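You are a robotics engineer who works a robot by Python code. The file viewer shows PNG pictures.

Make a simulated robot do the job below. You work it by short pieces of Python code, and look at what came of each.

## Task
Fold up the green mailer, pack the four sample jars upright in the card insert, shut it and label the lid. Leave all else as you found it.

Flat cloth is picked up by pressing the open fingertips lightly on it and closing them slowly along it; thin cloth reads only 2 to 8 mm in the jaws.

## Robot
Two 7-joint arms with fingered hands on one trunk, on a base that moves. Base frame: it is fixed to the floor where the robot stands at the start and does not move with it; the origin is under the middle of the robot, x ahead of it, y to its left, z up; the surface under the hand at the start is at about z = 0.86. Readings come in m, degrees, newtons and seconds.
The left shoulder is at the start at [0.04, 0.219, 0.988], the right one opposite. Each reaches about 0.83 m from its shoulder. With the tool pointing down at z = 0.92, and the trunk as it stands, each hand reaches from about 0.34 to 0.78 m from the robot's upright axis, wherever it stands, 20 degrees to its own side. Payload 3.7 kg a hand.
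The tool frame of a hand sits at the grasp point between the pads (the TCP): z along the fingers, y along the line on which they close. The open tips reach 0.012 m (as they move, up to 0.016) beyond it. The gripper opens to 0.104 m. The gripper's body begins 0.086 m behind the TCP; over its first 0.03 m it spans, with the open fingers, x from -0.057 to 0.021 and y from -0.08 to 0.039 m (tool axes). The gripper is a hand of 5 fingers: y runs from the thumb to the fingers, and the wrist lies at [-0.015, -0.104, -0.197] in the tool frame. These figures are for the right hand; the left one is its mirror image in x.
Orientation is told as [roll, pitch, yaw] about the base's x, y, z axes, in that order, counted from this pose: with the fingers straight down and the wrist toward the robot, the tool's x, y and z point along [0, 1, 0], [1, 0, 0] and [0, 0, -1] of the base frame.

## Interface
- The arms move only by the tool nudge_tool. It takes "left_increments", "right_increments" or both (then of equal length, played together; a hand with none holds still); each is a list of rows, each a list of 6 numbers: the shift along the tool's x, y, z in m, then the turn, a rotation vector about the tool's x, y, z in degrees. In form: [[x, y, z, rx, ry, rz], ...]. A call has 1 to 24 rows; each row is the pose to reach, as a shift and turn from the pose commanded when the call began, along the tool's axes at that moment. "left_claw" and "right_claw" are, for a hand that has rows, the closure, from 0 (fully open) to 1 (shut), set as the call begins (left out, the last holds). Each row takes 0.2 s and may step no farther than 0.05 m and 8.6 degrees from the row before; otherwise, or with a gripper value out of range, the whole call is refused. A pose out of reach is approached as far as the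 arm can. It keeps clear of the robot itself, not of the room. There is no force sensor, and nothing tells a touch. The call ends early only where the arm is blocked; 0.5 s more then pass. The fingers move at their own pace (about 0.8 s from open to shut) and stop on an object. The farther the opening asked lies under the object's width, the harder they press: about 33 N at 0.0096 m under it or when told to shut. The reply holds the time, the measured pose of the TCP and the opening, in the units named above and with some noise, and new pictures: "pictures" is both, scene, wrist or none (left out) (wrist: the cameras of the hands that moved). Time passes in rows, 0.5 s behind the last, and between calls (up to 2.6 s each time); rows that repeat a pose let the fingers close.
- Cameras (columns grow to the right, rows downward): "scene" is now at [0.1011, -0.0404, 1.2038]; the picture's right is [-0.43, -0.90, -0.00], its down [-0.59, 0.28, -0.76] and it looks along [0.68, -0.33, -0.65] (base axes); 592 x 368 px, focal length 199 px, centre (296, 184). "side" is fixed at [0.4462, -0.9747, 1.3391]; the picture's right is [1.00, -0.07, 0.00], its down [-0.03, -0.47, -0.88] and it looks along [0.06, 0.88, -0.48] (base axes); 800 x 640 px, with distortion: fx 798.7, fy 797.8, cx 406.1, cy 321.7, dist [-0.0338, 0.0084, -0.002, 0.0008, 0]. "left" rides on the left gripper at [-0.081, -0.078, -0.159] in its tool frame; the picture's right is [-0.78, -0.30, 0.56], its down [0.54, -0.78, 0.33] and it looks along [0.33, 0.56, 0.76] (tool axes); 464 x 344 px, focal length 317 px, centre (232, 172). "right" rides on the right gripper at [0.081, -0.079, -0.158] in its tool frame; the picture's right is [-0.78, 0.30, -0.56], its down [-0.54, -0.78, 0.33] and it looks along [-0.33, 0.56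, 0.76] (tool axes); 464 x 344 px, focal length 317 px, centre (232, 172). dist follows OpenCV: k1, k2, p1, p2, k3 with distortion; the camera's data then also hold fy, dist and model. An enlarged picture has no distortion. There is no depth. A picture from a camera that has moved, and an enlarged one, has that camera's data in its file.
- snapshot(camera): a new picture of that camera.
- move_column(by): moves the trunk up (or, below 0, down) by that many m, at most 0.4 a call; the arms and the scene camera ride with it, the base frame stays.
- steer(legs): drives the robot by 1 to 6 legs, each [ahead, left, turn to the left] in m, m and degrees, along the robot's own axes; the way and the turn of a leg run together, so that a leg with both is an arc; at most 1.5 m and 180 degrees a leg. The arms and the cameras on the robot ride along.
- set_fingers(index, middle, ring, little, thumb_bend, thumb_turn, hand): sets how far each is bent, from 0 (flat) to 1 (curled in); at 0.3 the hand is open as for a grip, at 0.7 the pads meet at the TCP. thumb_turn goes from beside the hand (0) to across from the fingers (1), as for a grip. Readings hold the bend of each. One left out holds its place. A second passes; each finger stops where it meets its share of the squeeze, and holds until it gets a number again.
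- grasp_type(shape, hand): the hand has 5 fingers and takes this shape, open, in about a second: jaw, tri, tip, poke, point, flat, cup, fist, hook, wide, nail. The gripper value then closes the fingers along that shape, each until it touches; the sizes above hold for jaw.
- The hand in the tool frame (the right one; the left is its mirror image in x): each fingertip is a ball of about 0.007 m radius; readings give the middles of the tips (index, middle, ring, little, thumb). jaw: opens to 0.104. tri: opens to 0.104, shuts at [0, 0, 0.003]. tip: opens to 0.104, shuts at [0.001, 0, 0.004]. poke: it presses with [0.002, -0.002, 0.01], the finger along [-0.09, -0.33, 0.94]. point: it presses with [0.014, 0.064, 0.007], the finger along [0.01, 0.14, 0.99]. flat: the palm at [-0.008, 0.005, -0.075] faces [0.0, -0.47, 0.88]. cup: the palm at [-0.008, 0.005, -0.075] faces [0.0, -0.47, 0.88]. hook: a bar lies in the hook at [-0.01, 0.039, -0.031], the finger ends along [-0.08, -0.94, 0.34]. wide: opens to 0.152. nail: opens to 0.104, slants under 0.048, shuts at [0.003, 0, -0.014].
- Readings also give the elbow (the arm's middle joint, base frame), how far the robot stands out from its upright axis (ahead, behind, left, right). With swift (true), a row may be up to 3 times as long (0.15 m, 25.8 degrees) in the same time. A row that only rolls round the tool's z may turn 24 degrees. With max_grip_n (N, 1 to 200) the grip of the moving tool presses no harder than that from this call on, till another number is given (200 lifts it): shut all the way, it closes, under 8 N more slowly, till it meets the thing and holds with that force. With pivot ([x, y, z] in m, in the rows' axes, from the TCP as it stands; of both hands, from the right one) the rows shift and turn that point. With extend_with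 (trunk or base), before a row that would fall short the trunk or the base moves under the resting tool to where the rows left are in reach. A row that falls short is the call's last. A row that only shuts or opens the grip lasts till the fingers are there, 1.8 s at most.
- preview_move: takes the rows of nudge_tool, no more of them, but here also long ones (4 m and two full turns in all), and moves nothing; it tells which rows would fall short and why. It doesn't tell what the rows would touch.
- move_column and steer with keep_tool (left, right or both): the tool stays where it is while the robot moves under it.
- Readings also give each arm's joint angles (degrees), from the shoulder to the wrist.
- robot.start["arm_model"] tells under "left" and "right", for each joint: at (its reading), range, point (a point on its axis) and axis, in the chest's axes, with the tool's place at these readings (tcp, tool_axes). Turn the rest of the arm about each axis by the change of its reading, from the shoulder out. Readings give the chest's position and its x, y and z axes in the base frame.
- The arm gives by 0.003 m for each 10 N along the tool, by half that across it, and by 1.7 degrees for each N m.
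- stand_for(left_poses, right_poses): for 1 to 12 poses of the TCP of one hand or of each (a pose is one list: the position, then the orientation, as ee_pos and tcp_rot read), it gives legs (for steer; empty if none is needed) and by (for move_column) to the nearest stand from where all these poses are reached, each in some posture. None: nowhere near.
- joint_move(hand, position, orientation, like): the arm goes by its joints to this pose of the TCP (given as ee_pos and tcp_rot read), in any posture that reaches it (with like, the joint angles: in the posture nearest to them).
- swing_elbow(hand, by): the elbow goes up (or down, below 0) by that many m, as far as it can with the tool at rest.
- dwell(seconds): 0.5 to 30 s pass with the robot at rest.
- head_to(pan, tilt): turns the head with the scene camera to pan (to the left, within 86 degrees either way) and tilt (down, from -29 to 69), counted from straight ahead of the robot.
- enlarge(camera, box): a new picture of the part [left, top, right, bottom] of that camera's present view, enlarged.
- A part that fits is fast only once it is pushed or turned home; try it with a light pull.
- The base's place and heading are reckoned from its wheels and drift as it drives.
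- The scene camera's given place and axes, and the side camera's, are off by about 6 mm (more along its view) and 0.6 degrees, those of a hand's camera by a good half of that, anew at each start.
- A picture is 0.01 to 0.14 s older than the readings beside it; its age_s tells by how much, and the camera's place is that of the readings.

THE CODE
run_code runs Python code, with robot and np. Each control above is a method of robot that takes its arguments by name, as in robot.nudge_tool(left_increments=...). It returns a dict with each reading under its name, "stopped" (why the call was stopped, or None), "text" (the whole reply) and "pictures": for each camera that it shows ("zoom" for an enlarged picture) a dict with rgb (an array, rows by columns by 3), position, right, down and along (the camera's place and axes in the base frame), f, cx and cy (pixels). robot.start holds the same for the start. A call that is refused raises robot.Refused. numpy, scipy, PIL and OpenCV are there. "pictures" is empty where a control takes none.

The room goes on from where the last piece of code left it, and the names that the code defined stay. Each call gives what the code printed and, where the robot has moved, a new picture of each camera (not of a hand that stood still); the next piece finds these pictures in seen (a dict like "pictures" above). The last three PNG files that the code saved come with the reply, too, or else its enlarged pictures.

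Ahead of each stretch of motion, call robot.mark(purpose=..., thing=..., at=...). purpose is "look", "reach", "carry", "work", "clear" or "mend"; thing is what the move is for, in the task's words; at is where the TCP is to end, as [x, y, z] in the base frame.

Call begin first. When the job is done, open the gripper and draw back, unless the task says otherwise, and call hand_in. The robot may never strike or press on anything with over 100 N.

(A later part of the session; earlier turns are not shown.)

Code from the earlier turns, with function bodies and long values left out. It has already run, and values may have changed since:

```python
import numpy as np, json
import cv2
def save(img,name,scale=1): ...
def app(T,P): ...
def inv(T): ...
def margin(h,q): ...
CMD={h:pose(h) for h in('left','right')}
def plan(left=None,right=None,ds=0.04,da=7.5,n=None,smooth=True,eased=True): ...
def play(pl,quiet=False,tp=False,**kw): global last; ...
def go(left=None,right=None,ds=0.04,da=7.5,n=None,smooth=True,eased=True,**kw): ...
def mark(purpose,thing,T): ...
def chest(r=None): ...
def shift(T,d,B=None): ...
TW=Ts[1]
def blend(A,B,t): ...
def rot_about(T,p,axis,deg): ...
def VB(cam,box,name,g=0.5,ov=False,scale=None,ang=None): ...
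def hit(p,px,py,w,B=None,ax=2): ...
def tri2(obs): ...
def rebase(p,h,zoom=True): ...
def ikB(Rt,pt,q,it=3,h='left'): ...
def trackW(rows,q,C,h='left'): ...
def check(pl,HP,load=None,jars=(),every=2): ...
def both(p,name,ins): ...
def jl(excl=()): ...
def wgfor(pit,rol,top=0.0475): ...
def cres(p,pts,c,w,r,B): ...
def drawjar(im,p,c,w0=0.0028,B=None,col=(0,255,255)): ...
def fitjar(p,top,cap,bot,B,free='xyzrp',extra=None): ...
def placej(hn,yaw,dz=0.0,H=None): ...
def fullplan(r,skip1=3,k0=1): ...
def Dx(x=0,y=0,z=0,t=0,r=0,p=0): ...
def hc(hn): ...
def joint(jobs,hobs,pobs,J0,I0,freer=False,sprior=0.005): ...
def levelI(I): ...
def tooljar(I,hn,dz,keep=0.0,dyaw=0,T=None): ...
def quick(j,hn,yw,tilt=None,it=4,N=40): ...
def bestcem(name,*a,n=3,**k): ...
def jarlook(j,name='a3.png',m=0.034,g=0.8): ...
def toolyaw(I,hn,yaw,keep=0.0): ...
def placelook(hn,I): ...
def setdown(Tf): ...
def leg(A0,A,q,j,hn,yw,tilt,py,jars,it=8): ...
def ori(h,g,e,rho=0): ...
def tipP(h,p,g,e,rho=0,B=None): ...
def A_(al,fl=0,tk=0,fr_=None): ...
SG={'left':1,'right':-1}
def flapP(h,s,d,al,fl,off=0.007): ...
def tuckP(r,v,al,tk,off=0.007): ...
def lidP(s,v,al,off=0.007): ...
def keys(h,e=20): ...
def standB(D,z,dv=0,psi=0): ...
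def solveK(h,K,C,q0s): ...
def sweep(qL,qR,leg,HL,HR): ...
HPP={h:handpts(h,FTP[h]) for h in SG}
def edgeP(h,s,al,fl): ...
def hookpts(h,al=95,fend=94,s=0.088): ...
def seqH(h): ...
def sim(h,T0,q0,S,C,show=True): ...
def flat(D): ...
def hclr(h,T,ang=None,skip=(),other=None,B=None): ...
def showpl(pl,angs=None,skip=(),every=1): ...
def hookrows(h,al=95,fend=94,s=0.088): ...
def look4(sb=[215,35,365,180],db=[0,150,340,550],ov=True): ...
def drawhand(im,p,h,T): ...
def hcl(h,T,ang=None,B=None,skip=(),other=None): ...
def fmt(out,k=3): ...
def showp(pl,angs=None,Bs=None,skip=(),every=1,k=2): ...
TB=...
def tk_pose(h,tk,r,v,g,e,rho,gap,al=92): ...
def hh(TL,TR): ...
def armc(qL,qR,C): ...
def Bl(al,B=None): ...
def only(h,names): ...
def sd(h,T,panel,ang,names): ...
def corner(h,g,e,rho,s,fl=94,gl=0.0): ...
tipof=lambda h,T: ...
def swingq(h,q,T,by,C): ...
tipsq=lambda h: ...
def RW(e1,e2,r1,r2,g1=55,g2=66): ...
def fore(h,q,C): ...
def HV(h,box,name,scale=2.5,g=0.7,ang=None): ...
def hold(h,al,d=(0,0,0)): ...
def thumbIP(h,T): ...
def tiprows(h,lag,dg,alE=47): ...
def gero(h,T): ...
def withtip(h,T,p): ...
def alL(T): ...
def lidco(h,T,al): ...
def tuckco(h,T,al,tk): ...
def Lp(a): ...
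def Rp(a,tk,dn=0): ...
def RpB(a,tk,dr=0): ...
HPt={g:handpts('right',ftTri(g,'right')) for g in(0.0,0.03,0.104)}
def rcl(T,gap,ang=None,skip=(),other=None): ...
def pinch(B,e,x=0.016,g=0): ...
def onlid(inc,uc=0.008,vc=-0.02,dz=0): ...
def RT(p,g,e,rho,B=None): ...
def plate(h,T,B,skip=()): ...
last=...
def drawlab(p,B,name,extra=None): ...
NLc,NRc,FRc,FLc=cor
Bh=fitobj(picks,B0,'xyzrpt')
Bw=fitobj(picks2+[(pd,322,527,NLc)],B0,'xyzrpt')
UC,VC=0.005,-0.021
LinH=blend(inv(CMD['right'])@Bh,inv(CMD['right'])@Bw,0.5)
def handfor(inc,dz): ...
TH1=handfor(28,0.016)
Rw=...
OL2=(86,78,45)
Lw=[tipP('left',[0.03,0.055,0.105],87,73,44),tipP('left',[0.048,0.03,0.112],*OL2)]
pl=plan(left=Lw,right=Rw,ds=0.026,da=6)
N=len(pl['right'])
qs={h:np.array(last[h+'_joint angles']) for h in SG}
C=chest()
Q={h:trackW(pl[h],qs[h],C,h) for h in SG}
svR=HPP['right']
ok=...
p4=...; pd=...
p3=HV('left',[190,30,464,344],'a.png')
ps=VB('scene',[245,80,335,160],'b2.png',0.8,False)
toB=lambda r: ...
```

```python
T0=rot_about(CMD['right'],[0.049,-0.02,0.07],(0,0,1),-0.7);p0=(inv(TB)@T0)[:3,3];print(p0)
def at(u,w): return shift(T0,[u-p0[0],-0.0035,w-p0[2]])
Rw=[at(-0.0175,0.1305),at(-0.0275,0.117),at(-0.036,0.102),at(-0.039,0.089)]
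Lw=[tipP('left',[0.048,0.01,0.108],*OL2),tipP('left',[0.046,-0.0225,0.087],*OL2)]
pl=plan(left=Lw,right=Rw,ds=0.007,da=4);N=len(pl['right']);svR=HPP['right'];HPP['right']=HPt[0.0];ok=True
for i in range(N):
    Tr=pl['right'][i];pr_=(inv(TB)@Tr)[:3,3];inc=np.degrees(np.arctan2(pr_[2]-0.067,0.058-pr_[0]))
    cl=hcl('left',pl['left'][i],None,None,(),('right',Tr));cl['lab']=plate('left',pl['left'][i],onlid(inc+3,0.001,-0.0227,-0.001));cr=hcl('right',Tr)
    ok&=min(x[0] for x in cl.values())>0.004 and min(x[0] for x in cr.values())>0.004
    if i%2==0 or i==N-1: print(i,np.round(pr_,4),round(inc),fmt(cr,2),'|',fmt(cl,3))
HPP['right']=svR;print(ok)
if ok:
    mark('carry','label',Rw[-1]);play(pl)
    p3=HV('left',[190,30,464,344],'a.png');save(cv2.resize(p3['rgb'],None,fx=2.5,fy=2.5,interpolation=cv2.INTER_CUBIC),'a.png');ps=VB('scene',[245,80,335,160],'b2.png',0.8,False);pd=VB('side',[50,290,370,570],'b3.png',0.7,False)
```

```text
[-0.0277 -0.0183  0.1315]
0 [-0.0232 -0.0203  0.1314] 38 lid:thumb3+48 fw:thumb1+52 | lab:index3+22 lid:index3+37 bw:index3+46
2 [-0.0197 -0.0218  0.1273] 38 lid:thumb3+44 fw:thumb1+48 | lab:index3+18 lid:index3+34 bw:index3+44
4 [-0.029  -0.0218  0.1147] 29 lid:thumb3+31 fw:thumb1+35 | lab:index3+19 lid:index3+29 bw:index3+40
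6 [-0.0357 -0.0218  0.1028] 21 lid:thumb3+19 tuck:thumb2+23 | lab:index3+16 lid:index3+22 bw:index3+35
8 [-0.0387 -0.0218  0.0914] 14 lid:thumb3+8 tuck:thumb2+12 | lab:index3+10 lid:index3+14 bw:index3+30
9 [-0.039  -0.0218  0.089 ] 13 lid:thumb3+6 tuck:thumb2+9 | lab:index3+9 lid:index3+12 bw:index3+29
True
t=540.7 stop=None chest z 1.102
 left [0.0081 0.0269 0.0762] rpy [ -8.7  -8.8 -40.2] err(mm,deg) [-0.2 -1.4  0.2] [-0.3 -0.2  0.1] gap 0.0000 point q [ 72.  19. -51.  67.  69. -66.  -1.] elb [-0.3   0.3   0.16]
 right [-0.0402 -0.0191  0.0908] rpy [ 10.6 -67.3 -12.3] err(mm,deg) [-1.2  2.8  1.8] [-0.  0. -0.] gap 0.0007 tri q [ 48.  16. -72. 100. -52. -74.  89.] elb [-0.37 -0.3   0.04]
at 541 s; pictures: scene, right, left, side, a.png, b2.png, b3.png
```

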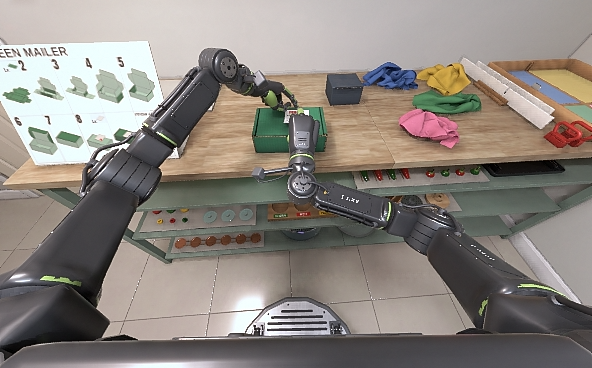

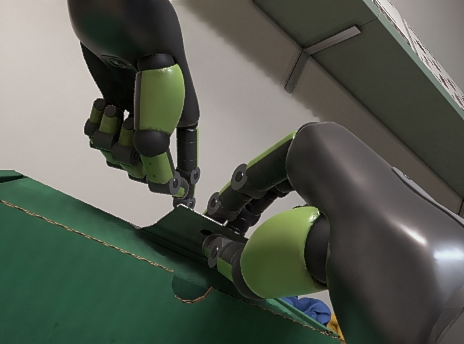

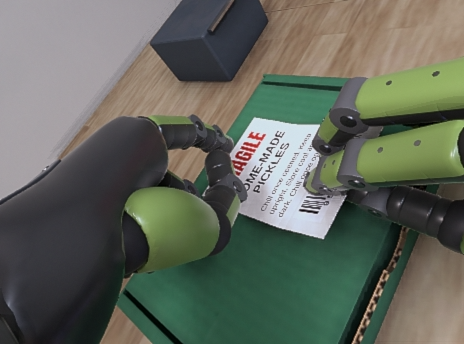

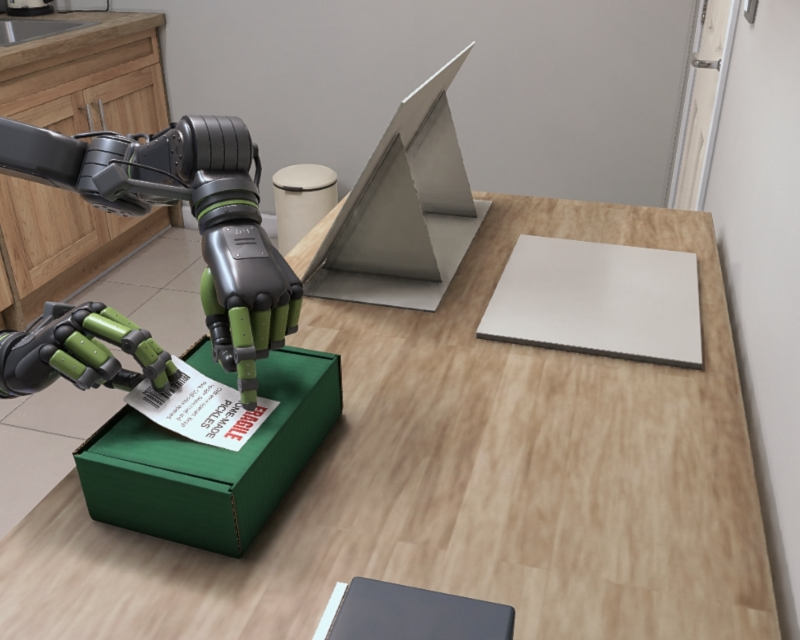

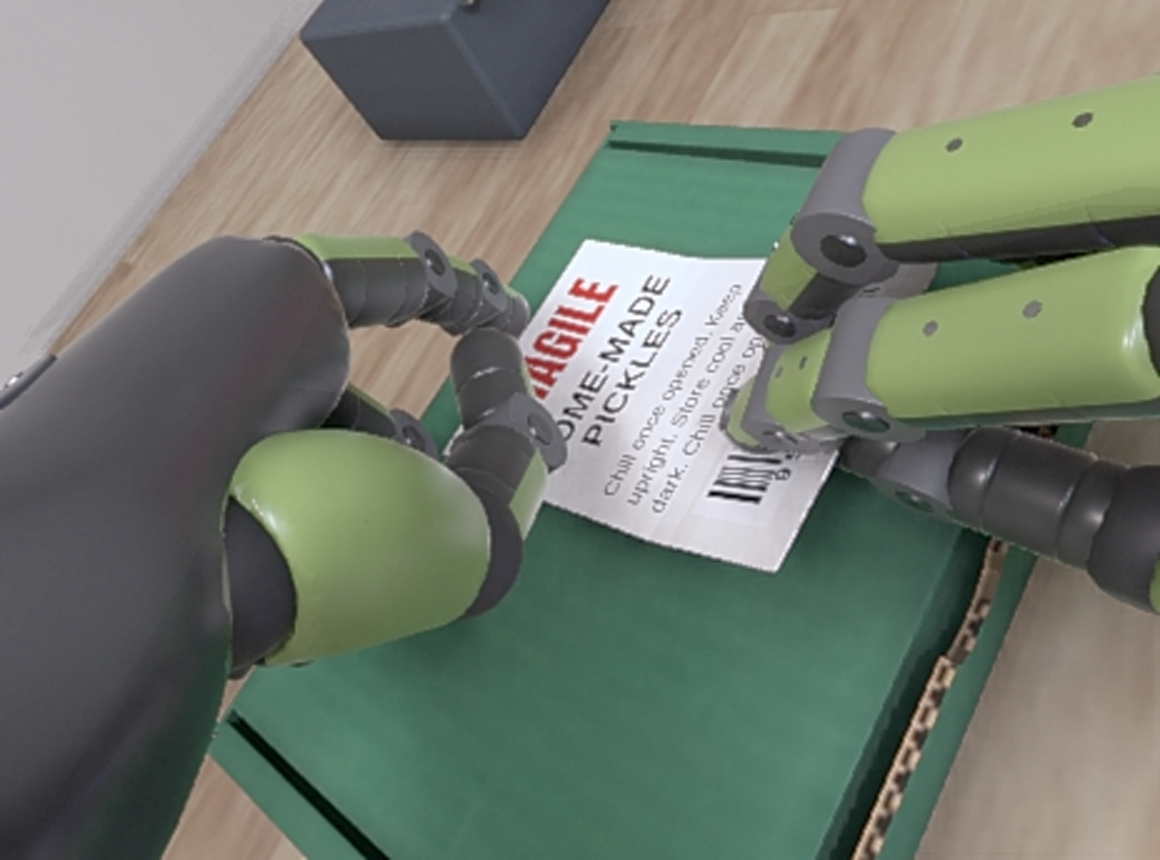

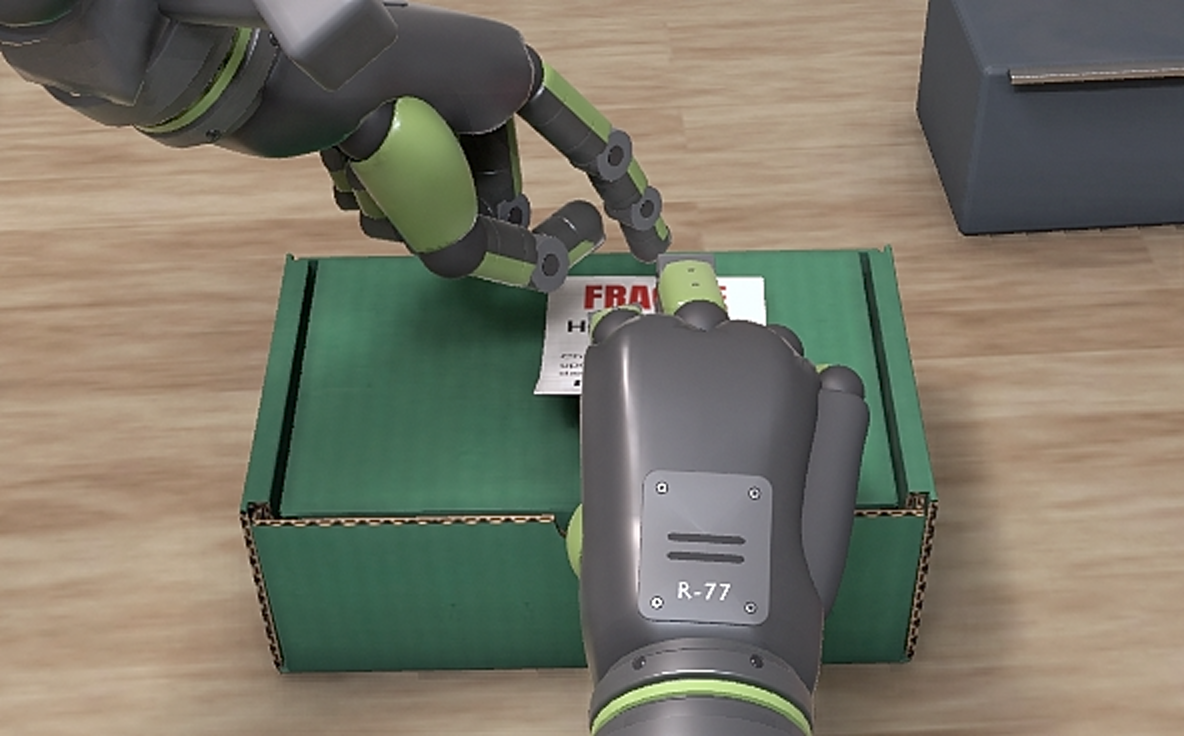

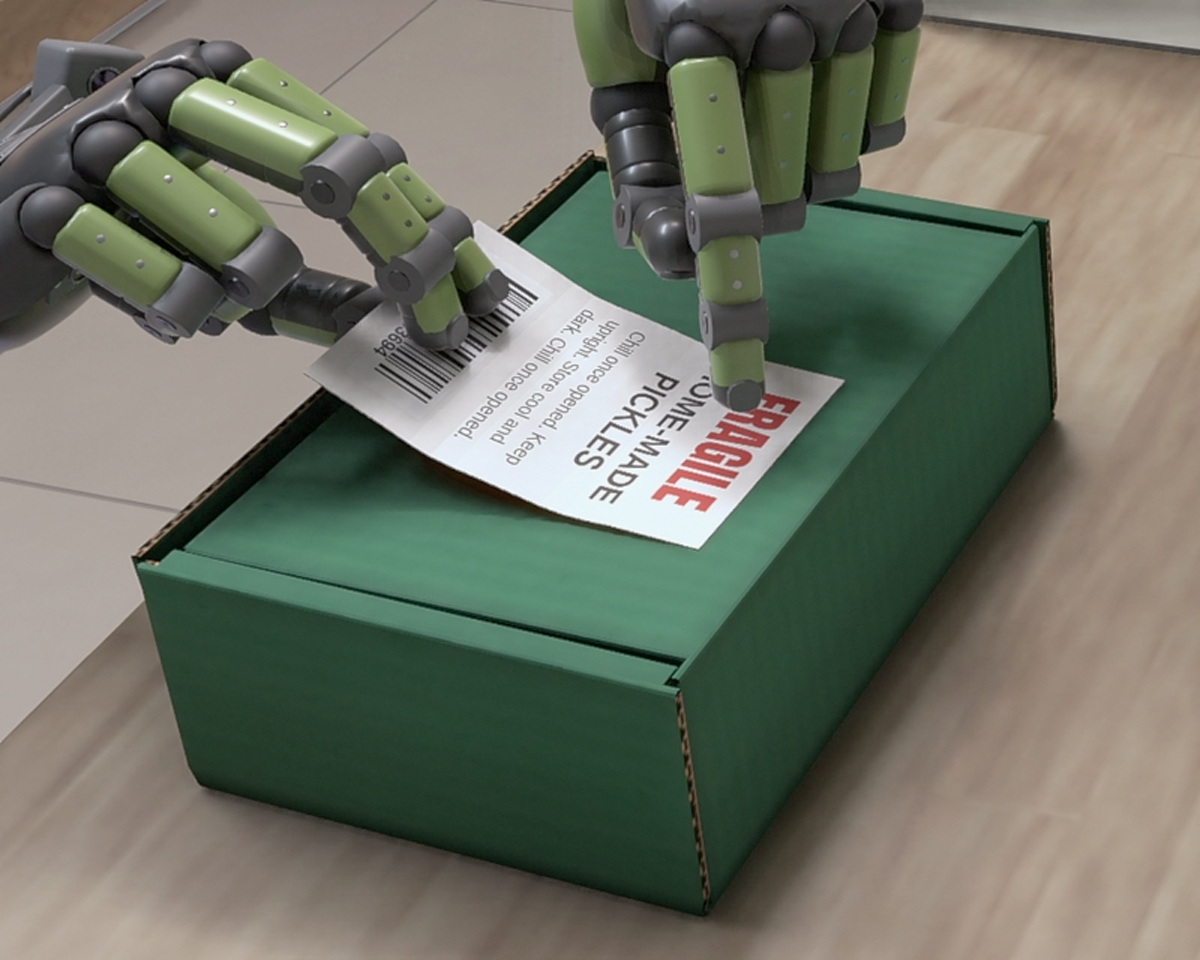

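```python
L_=[hit(pd,x,y,0.0672) for x,y in[(1024,238),(686,659),(844,380),(698,548)]];print(np.round(L_,4))
ex=(L_[0]-L_[1]);ex/=np.linalg.norm(ex);eu=np.array([ex[1],-ex[0],0]);c=(L_[0]+L_[1])/2
print('from back edge / lateral',[(round(float((X-c)@eu),4),round(float((X-c)@ex),4)) for X in L_[2:]])
print([np.round(hit(ps,x,y,0.0672),4).tolist() for x,y in[(317,262),(866,253),(765,277),(284,514),(897,508)]])
print(toB(tri2([(pd,305,374),(p3,935,265)])),toB(tri2([(ps,534,393),(p3,776,571)])))
```

```text
[[ 0.0745  0.0969  0.0672]
 [ 0.0715 -0.0991  0.0672]
 [ 0.0565  0.0149  0.0672]
 [ 0.0542 -0.0615  0.0672]]
from back edge / lateral [(-0.0167, 0.0157), (-0.0178, -0.0607)]
[[0.0745, 0.0967, 0.0672], [0.0723, -0.1029, 0.0672], [0.0583, -0.0651, 0.0672], [-0.0683, 0.0957, 0.0672], [-0.0728, -0.0975, 0.0672]]
(array([-0.0546, -0.055 ,  0.0916]), [2.3, 2.3]) (array([-0.0536,  0.0159,  0.0989]), [0.6, 0.6])
at 541 s; pictures: none, as the robot has not moved
```

```python
VL=-0.0222
Tpin=tipP('left',[0.0445,VL,0.0665],*OL2)
mark('work','press the label on the lid',Tpin);go(left=[tipP('left',[0.0445,VL,0.075],*OL2),Tpin],ds=0.006,tp=True)
Tr=CMD['right'].copy()
Rw=[shift(Tr,[-0.002,0,0.0025]),shift(Tr,[-0.02,0,0.004]),shift(Tr,[-0.045,-0.003,0.009]),shift(Tr,[-0.075,-0.03,0.02]),shift(Tr,[-0.09,-0.085,0.03])]
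pl=plan(right=Rw,ds=0.014,da=5);pl['right']=[Rw[0]]+pl['right'][1:]
print([ (np.round((inv(TB)@T)[:3,3],3).tolist(),fmt(rcl(T,0.009),1)) for T in pl['right'][:6]],round(min(margin('right',q).min() for q in trackW(pl['right'],np.array(last['right_joint angles']),chest(),'right'))))
mark('clear','label',Rw[-1]);play(pl,right_claw=0.91)
p3=HV('left',[190,30,464,344],'a.png');save(cv2.resize(p3['rgb'],None,fx=2.5,fy=2.5,interpolation=cv2.INTER_CUBIC),'a.png');ps=VB('scene',[245,80,335,160],'b2.png',0.8,False);pd=VB('side',[50,290,370,570],'b3.png',0.7,False)
```

```text
t=542.2 stop=None chest z 1.101
 left [0.0057 0.0288 0.0597] rpy [ -8.8  -9.4 -40.2] err(mm,deg) [-1.2  0.3  4.2] [-0.8 -0.6  0.1] gap 0.0000 point q [ 69.  20. -51.  68.  69. -64.  -2.] elb [-0.3   0.3   0.14]
    bend [0.28, 1.0, 1.0, 1.0, 0.98, 0.87] tips(tool) [[-0.0141, 0.0645, -0.0011], [0.01, -0.0076, -0.057], [0.0248, -0.0101, -0.0631], [0.0367, -0.0098, -0.0673], [-0.0178, 0.0308, -0.0273]]
    tips(box) [[0.045, -0.0224, 0.0734], [0.0051, 0.0537, 0.1125], [0.0128, 0.0675, 0.1158], [0.0208, 0.0771, 0.1182], [0.0165, 0.0021, 0.094]]
 right [-0.0403 -0.0188  0.0907] rpy [ 10.6 -67.3 -12.3] err(mm,deg) [-1.3  3.   1.7] [-0.  0. -0.] gap 0.0007 tri q [ 48.  16. -72.  99. -52. -74.  89.] elb [-0.37 -0.29  0.04]
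    bend [0.7, 0.71, 1.0, 1.0, 0.71, 1.0] tips(tool) [[0.0094, 0.0056, 0.0043], [-0.0097, 0.0062, 0.0031], [-0.0254, -0.0035, -0.0655], [-0.037, -0.0044, -0.0707], [0.0007, -0.0057, 0.0015]]
    tips(box) [[-0.0338, -0.0099, 0.0949], [-0.0355, -0.029, 0.0945], [-0.1033, -0.0429, 0.1105], [-0.109, -0.0543, 0.1108], [-0.041, -0.0176, 0.0849]]
[([-0.041, -0.022, 0.091], 'lid:thumb2+4'), ([-0.058, -0.022, 0.093], 'lid:thumb3+5'), ([-0.072, -0.023, 0.095], 'fw:thumb3+9'), ([-0.085, -0.025, 0.098], 'fw:thumb3+14'), ([-0.097, -0.031, 0.102], 'fw:thumb3+23'), ([-0.107, -0.041, 0.106], 'fw:thumb3+33')] 17
t=545.8 stop=None chest z 1.101
 left [0.0077 0.0279 0.0601] rpy [ -8.7  -9.3 -40.3] err(mm,deg) [ 0.8 -0.7  4.6] [-0.7 -0.5  0. ] gap 0.0000 point q [ 70.  20. -51.  68.  69. -64.  -2.] elb [-0.3   0.3   0.14]
 right [-0.1317 -0.1005  0.1205] rpy [ 10.8 -67.2 -12.4] err(mm,deg) [-2.7  6.3  1.5] [0.1 0.1 0. ] gap 0.0066 tri q [ 43.  34. -71. 128. -50. -82.  82.] elb [-0.41 -0.39  0.04]
at 546 s; pictures: scene, right, left, side, a.png, b2.png, b3.png
```

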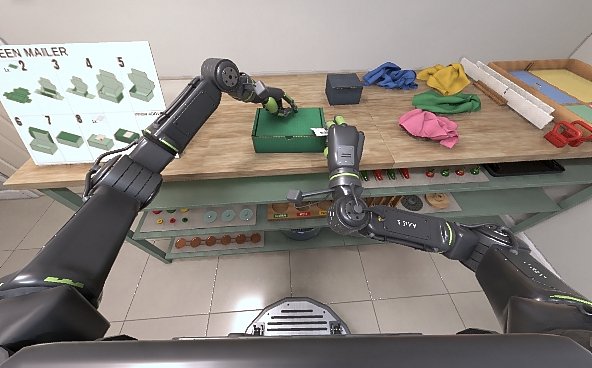

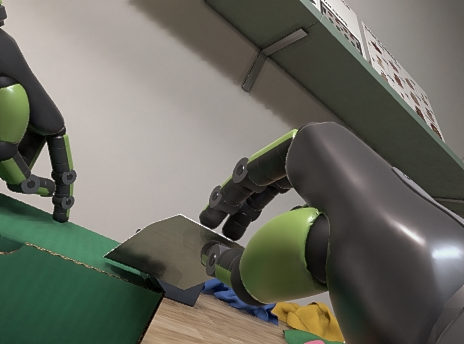

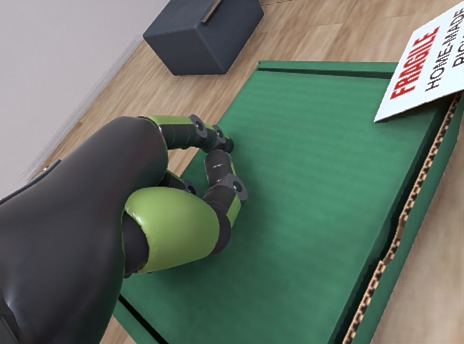

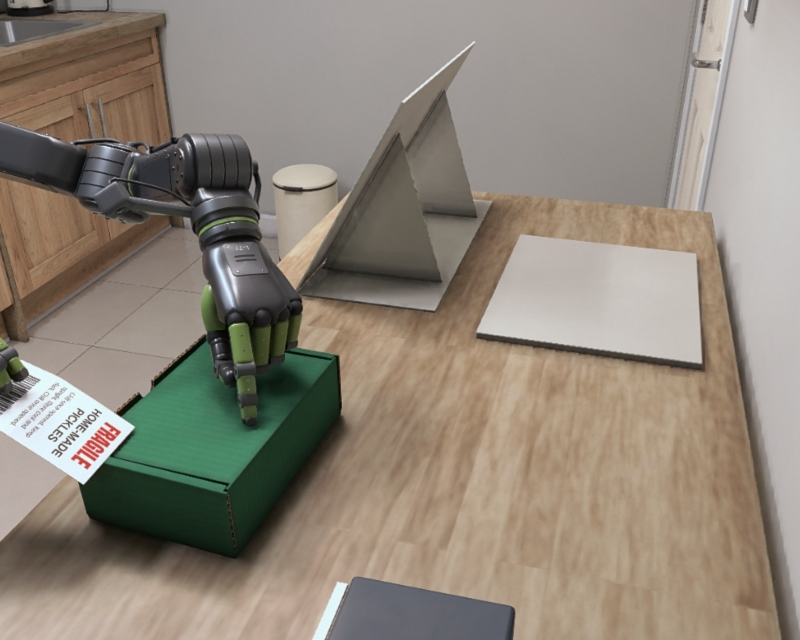

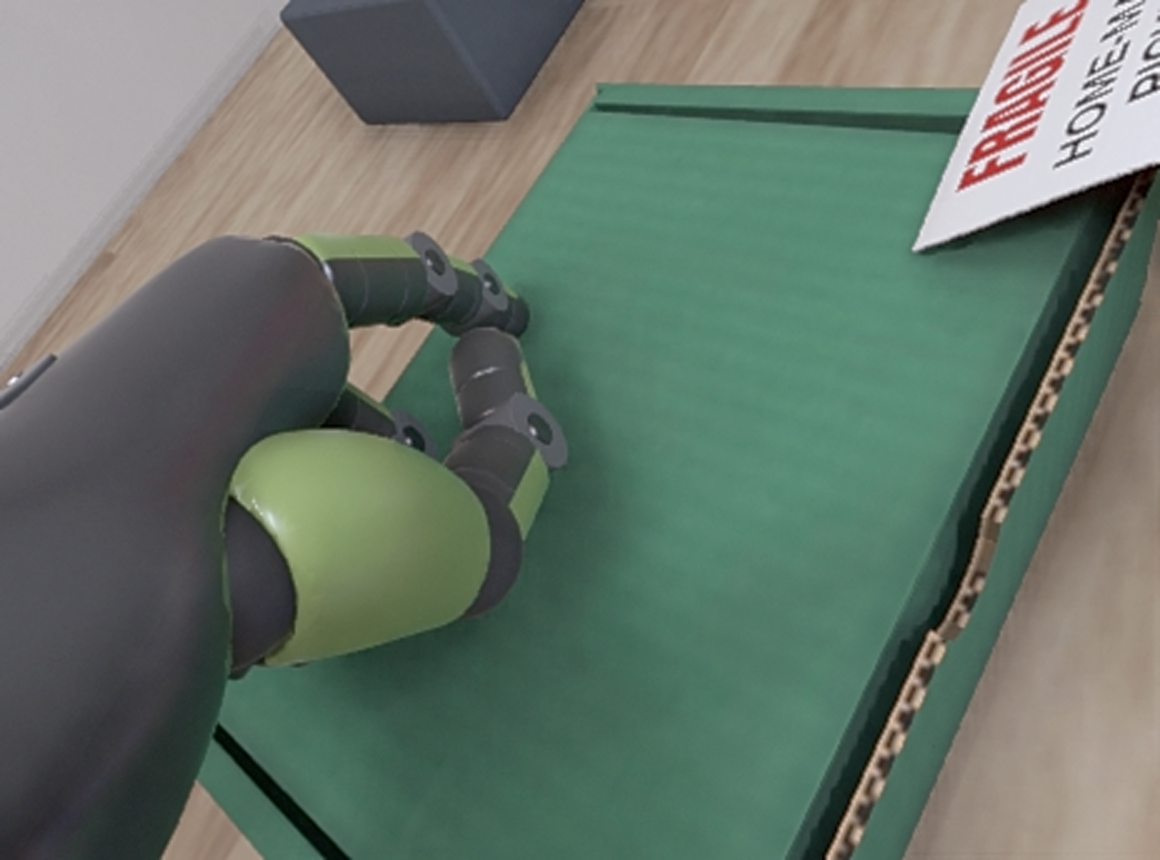

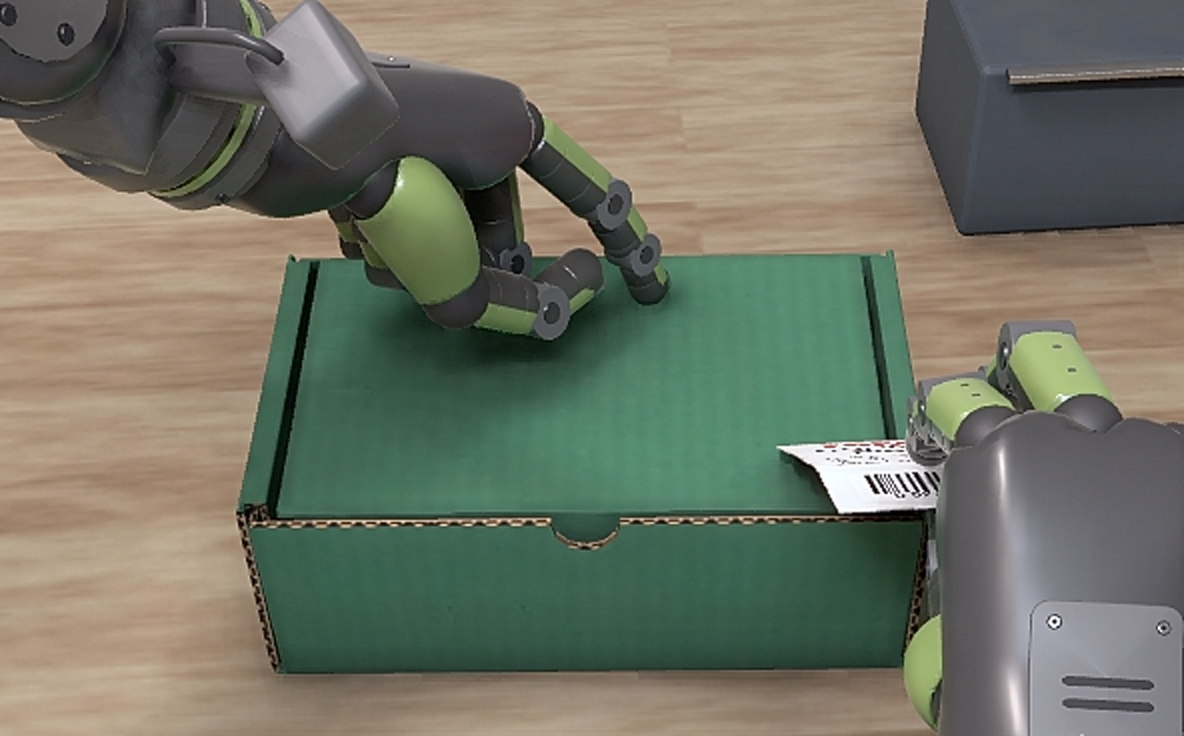

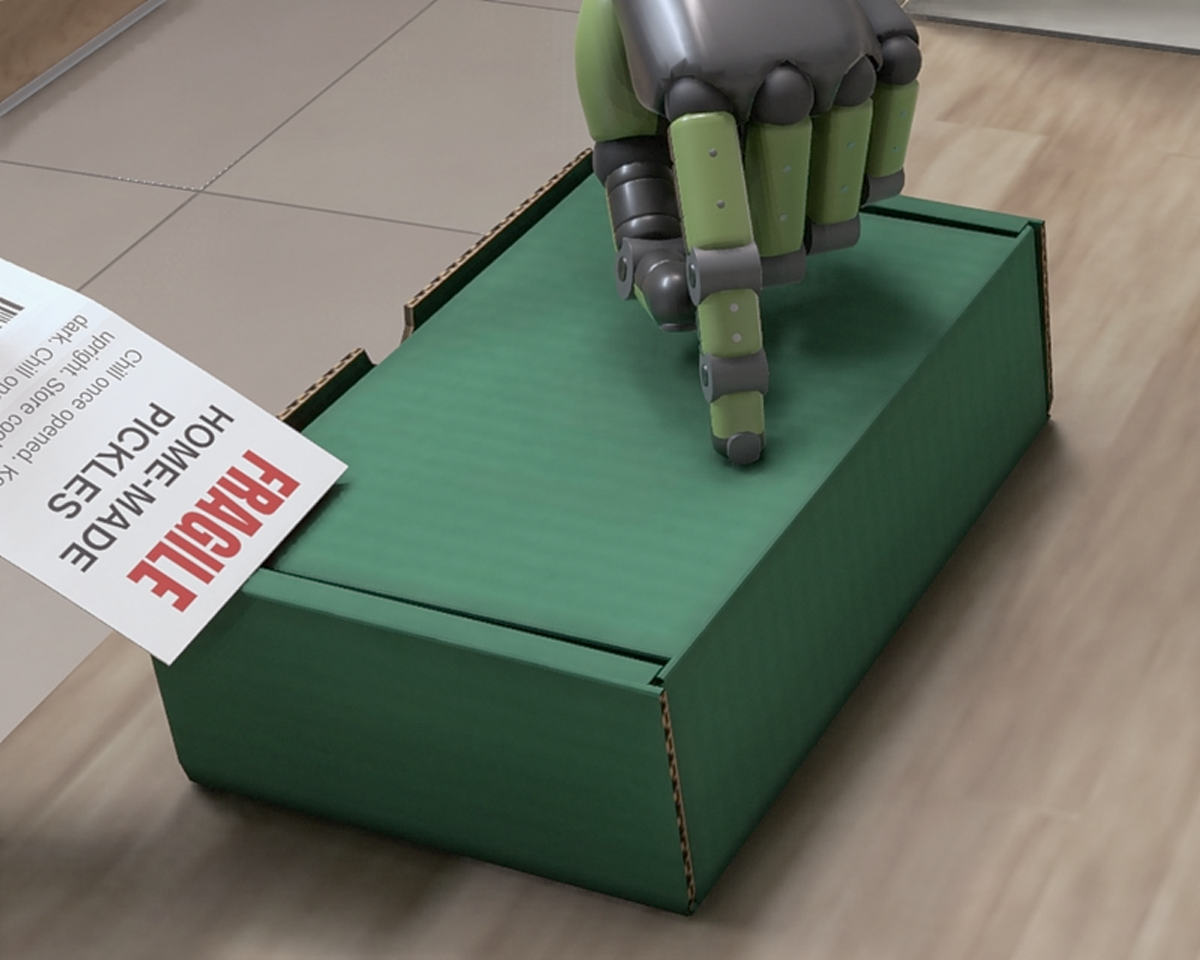

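```python
print(last['right_bend'],last['right_fingertips'],last['right_finger_gap']);print(last['text'][:1500])
p4=VB('right',[150,180,280,300],'a3.png',0.6,False);pd=VB('side',[0,320,160,500],'b3.png',0.7,False);ps=VB('scene',[300,105,360,155],'b2.png',0.8,False)
```

```text
[0.68, 0.69, 1.0, 1.0, 0.67, 1.0] [[0.0089, 0.0091, 0.004], [-0.0076, 0.0102, 0.0029], [-0.0254, -0.0035, -0.0655], [-0.037, -0.0044, -0.0707], [-0.0011, -0.01, 0.0027]] 0.0066
clock: 545.8
left_ee_pos: [0.3483, -0.323, 0.923]
left_tcp_rot: [-8.7, -9.3, -61.1]
left_finger_gap: 0.0
left_shape: point
left_bend: [0.29, 1.0, 1.0, 1.0, 0.98, 0.87]
left_fingertips: [[-0.0138, 0.0643, -0.0002], [0.01, -0.0076, -0.057], [0.0248, -0.0101, -0.0631], [0.0367, -0.0098, -0.0673], [-0.0178, 0.0308, -0.0273]]
left_joint angles: [69.5, 19.6, -50.6, 68.0, 68.8, -64.1, -1.8]
left_elbow: [0.1575, 0.0434, 1.0072]
right_ee_pos: [0.1724, -0.3936, 0.9834]
right_tcp_rot: [10.8, -67.2, -33.2]
right_finger_gap: 0.0066
right_shape: tri
right_bend: [0.68, 0.69, 1.0, 1.0, 0.67, 1.0]
right_fingertips: [[0.0089, 0.0091, 0.004], [-0.0076, 0.0102, 0.0029], [-0.0254, -0.0035, -0.0655], [-0.037, -0.0044, -0.0707], [-0.0011, -0.01, 0.0027]]
right_joint angles: [42.6, 34.0, -71.2, 127.7, -50.4, -81.7, 82.2]
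right_elbow: [-0.1938, -0.5609, 0.9046]
right joints allow a turn about the tool's z of: [100.0, -240.0]
trunk travel left (down, up): [-0.34, 0.132]
robot x, y, heading: [-0.2641, -0.1247, -22.2]
stands out: [0.698, 0.379, 0.391, 0.451]
chest position: [-0.2635, -0.1226, 1.1014]
chest axes: [[0.9279, -0.3728, -0.0018], [0.3728, 0.9279, 0.0001], [0.0016, -0.0008, 1.0]]
head pan, tilt: [0.0, 52.0]
at 546 s; pictures: a3.png, b3.png, b2.png
```

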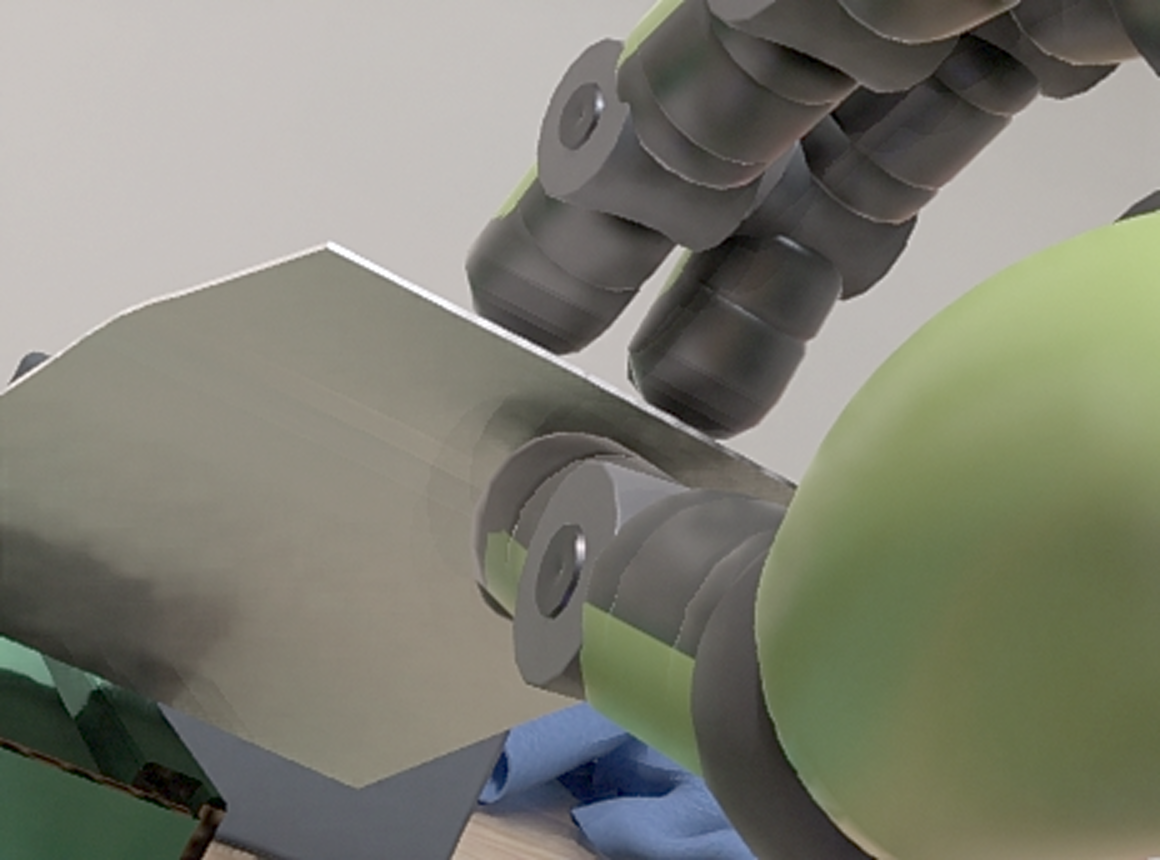

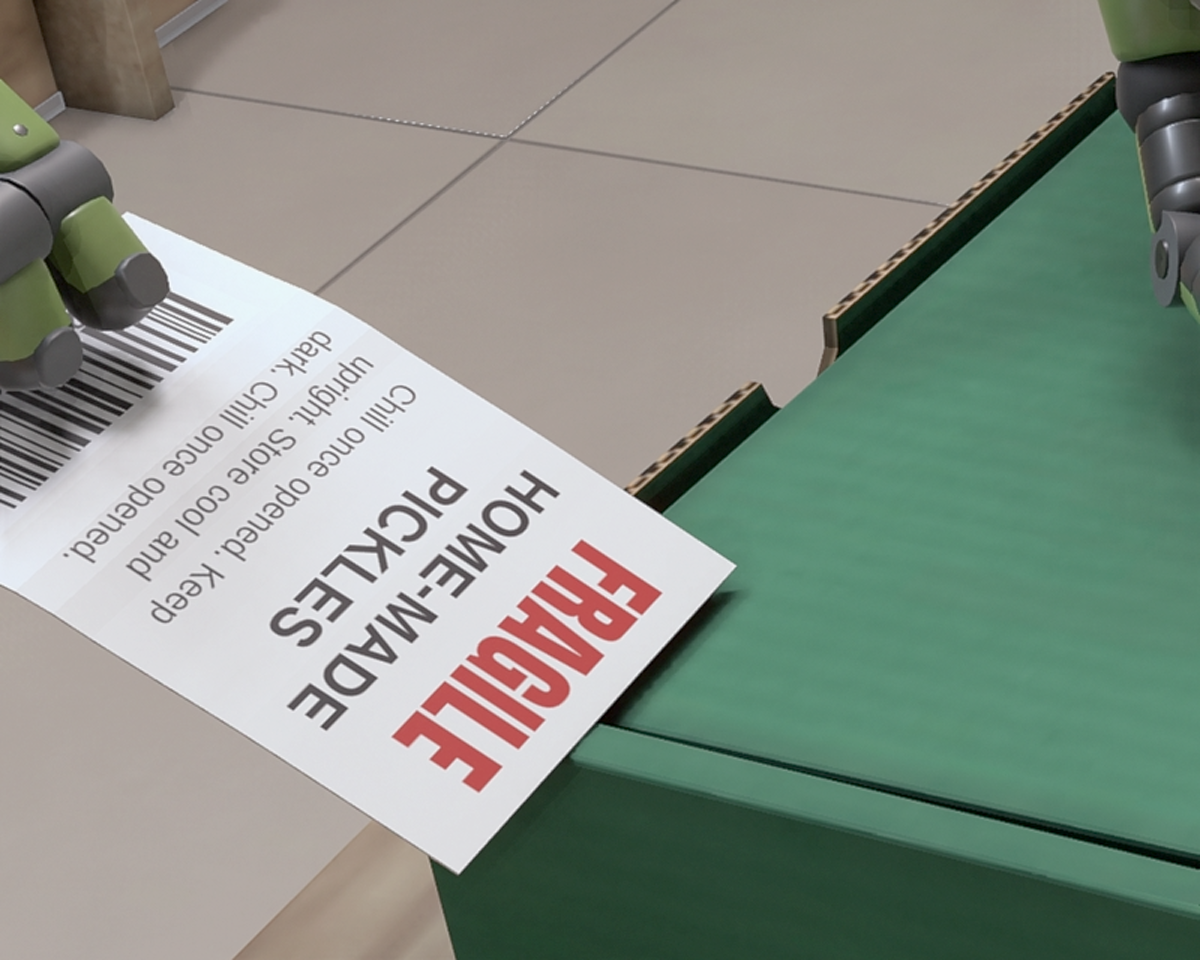

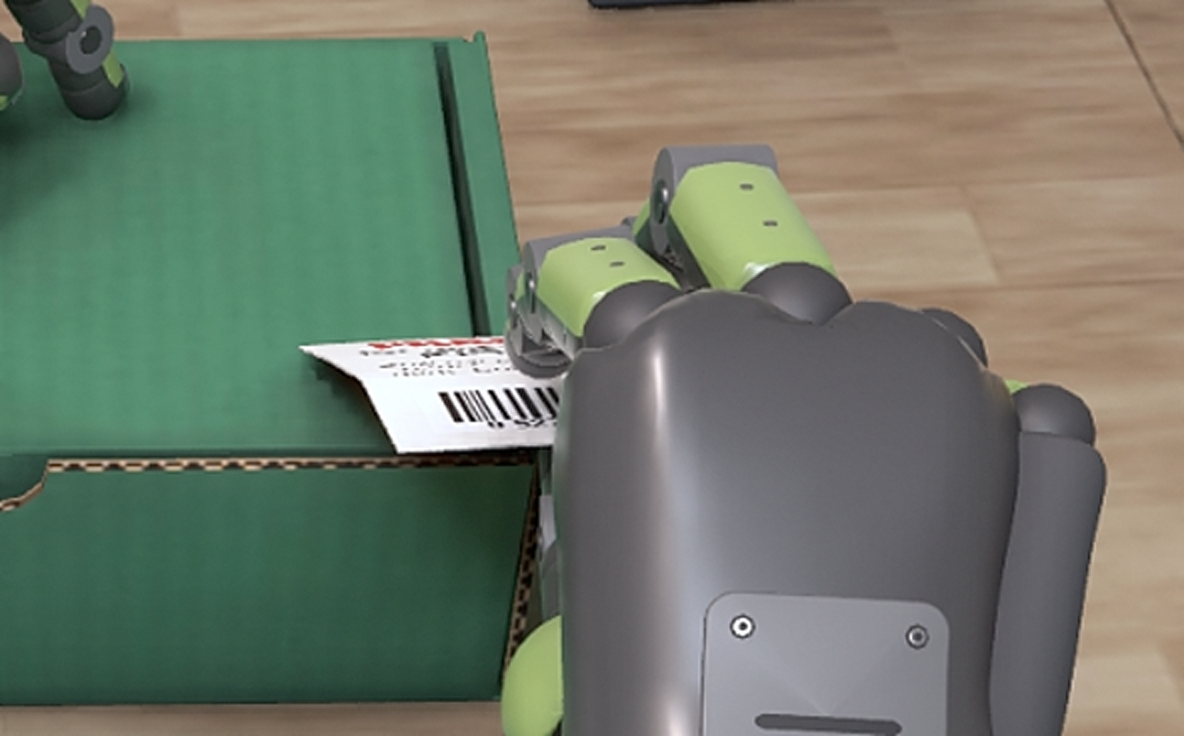

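```python
print('FL',toB(tri2([(pd,736,566),(ps,300,347)])),'NL',toB(tri2([(pd,126,213),(ps,397,453)])),toB(tri2([(pd,126,213),(ps,397,453),(p4,329,243)])),'FR',toB(tri2([(pd,458,874),(p4,358,788)])),'kinkL',toB(tri2([(pd,318,294),(ps,360,379),(p4,122,316)])))
pd2=VB('side',[50,290,370,570],'b3.png',0.7,False);ps2=VB('scene',[245,80,335,160],'b2.png',0.8,False)
print(np.round([hit(pd2,x,y,0.0672) for x,y in[(1021,239),(672,657)]],4),np.round([hit(ps2,x,y,0.0672) for x,y in[(319,262),(862,256)]],4))
print(np.round(tipof('left',CMD['left']),4),np.round((inv(TB)@CMD['right'])[:3,3],4),gero('right',CMD['right']))
_=VB('side',[215,380,285,440],'b1.png',0.6,False)
```

```text
FL (array([-0.0442, -0.062 ,  0.0699]), [0.1, 0.1]) NL (array([-0.1444, -0.0684,  0.1224]), [0.2, 0.2]) (array([-0.1443, -0.0681,  0.1221]), [0.4, 0.3, 0.5]) FR (array([-0.0411, -0.1375,  0.0668]), [0.5, 0.5]) kinkL (array([-0.1112, -0.0656,  0.1108]), [1.1, 1.3, 1.8])
[[ 0.0739  0.0962  0.0672]
 [ 0.068  -0.0995  0.0672]] [[ 0.0744  0.0958  0.0672]
 [ 0.0701 -0.1016  0.0672]]
[ 0.0445 -0.0222  0.0665] [-0.129  -0.1068  0.119 ] [-0.8 22.2 85.6]
at 546 s; pictures: b3.png, b2.png, b1.png
```

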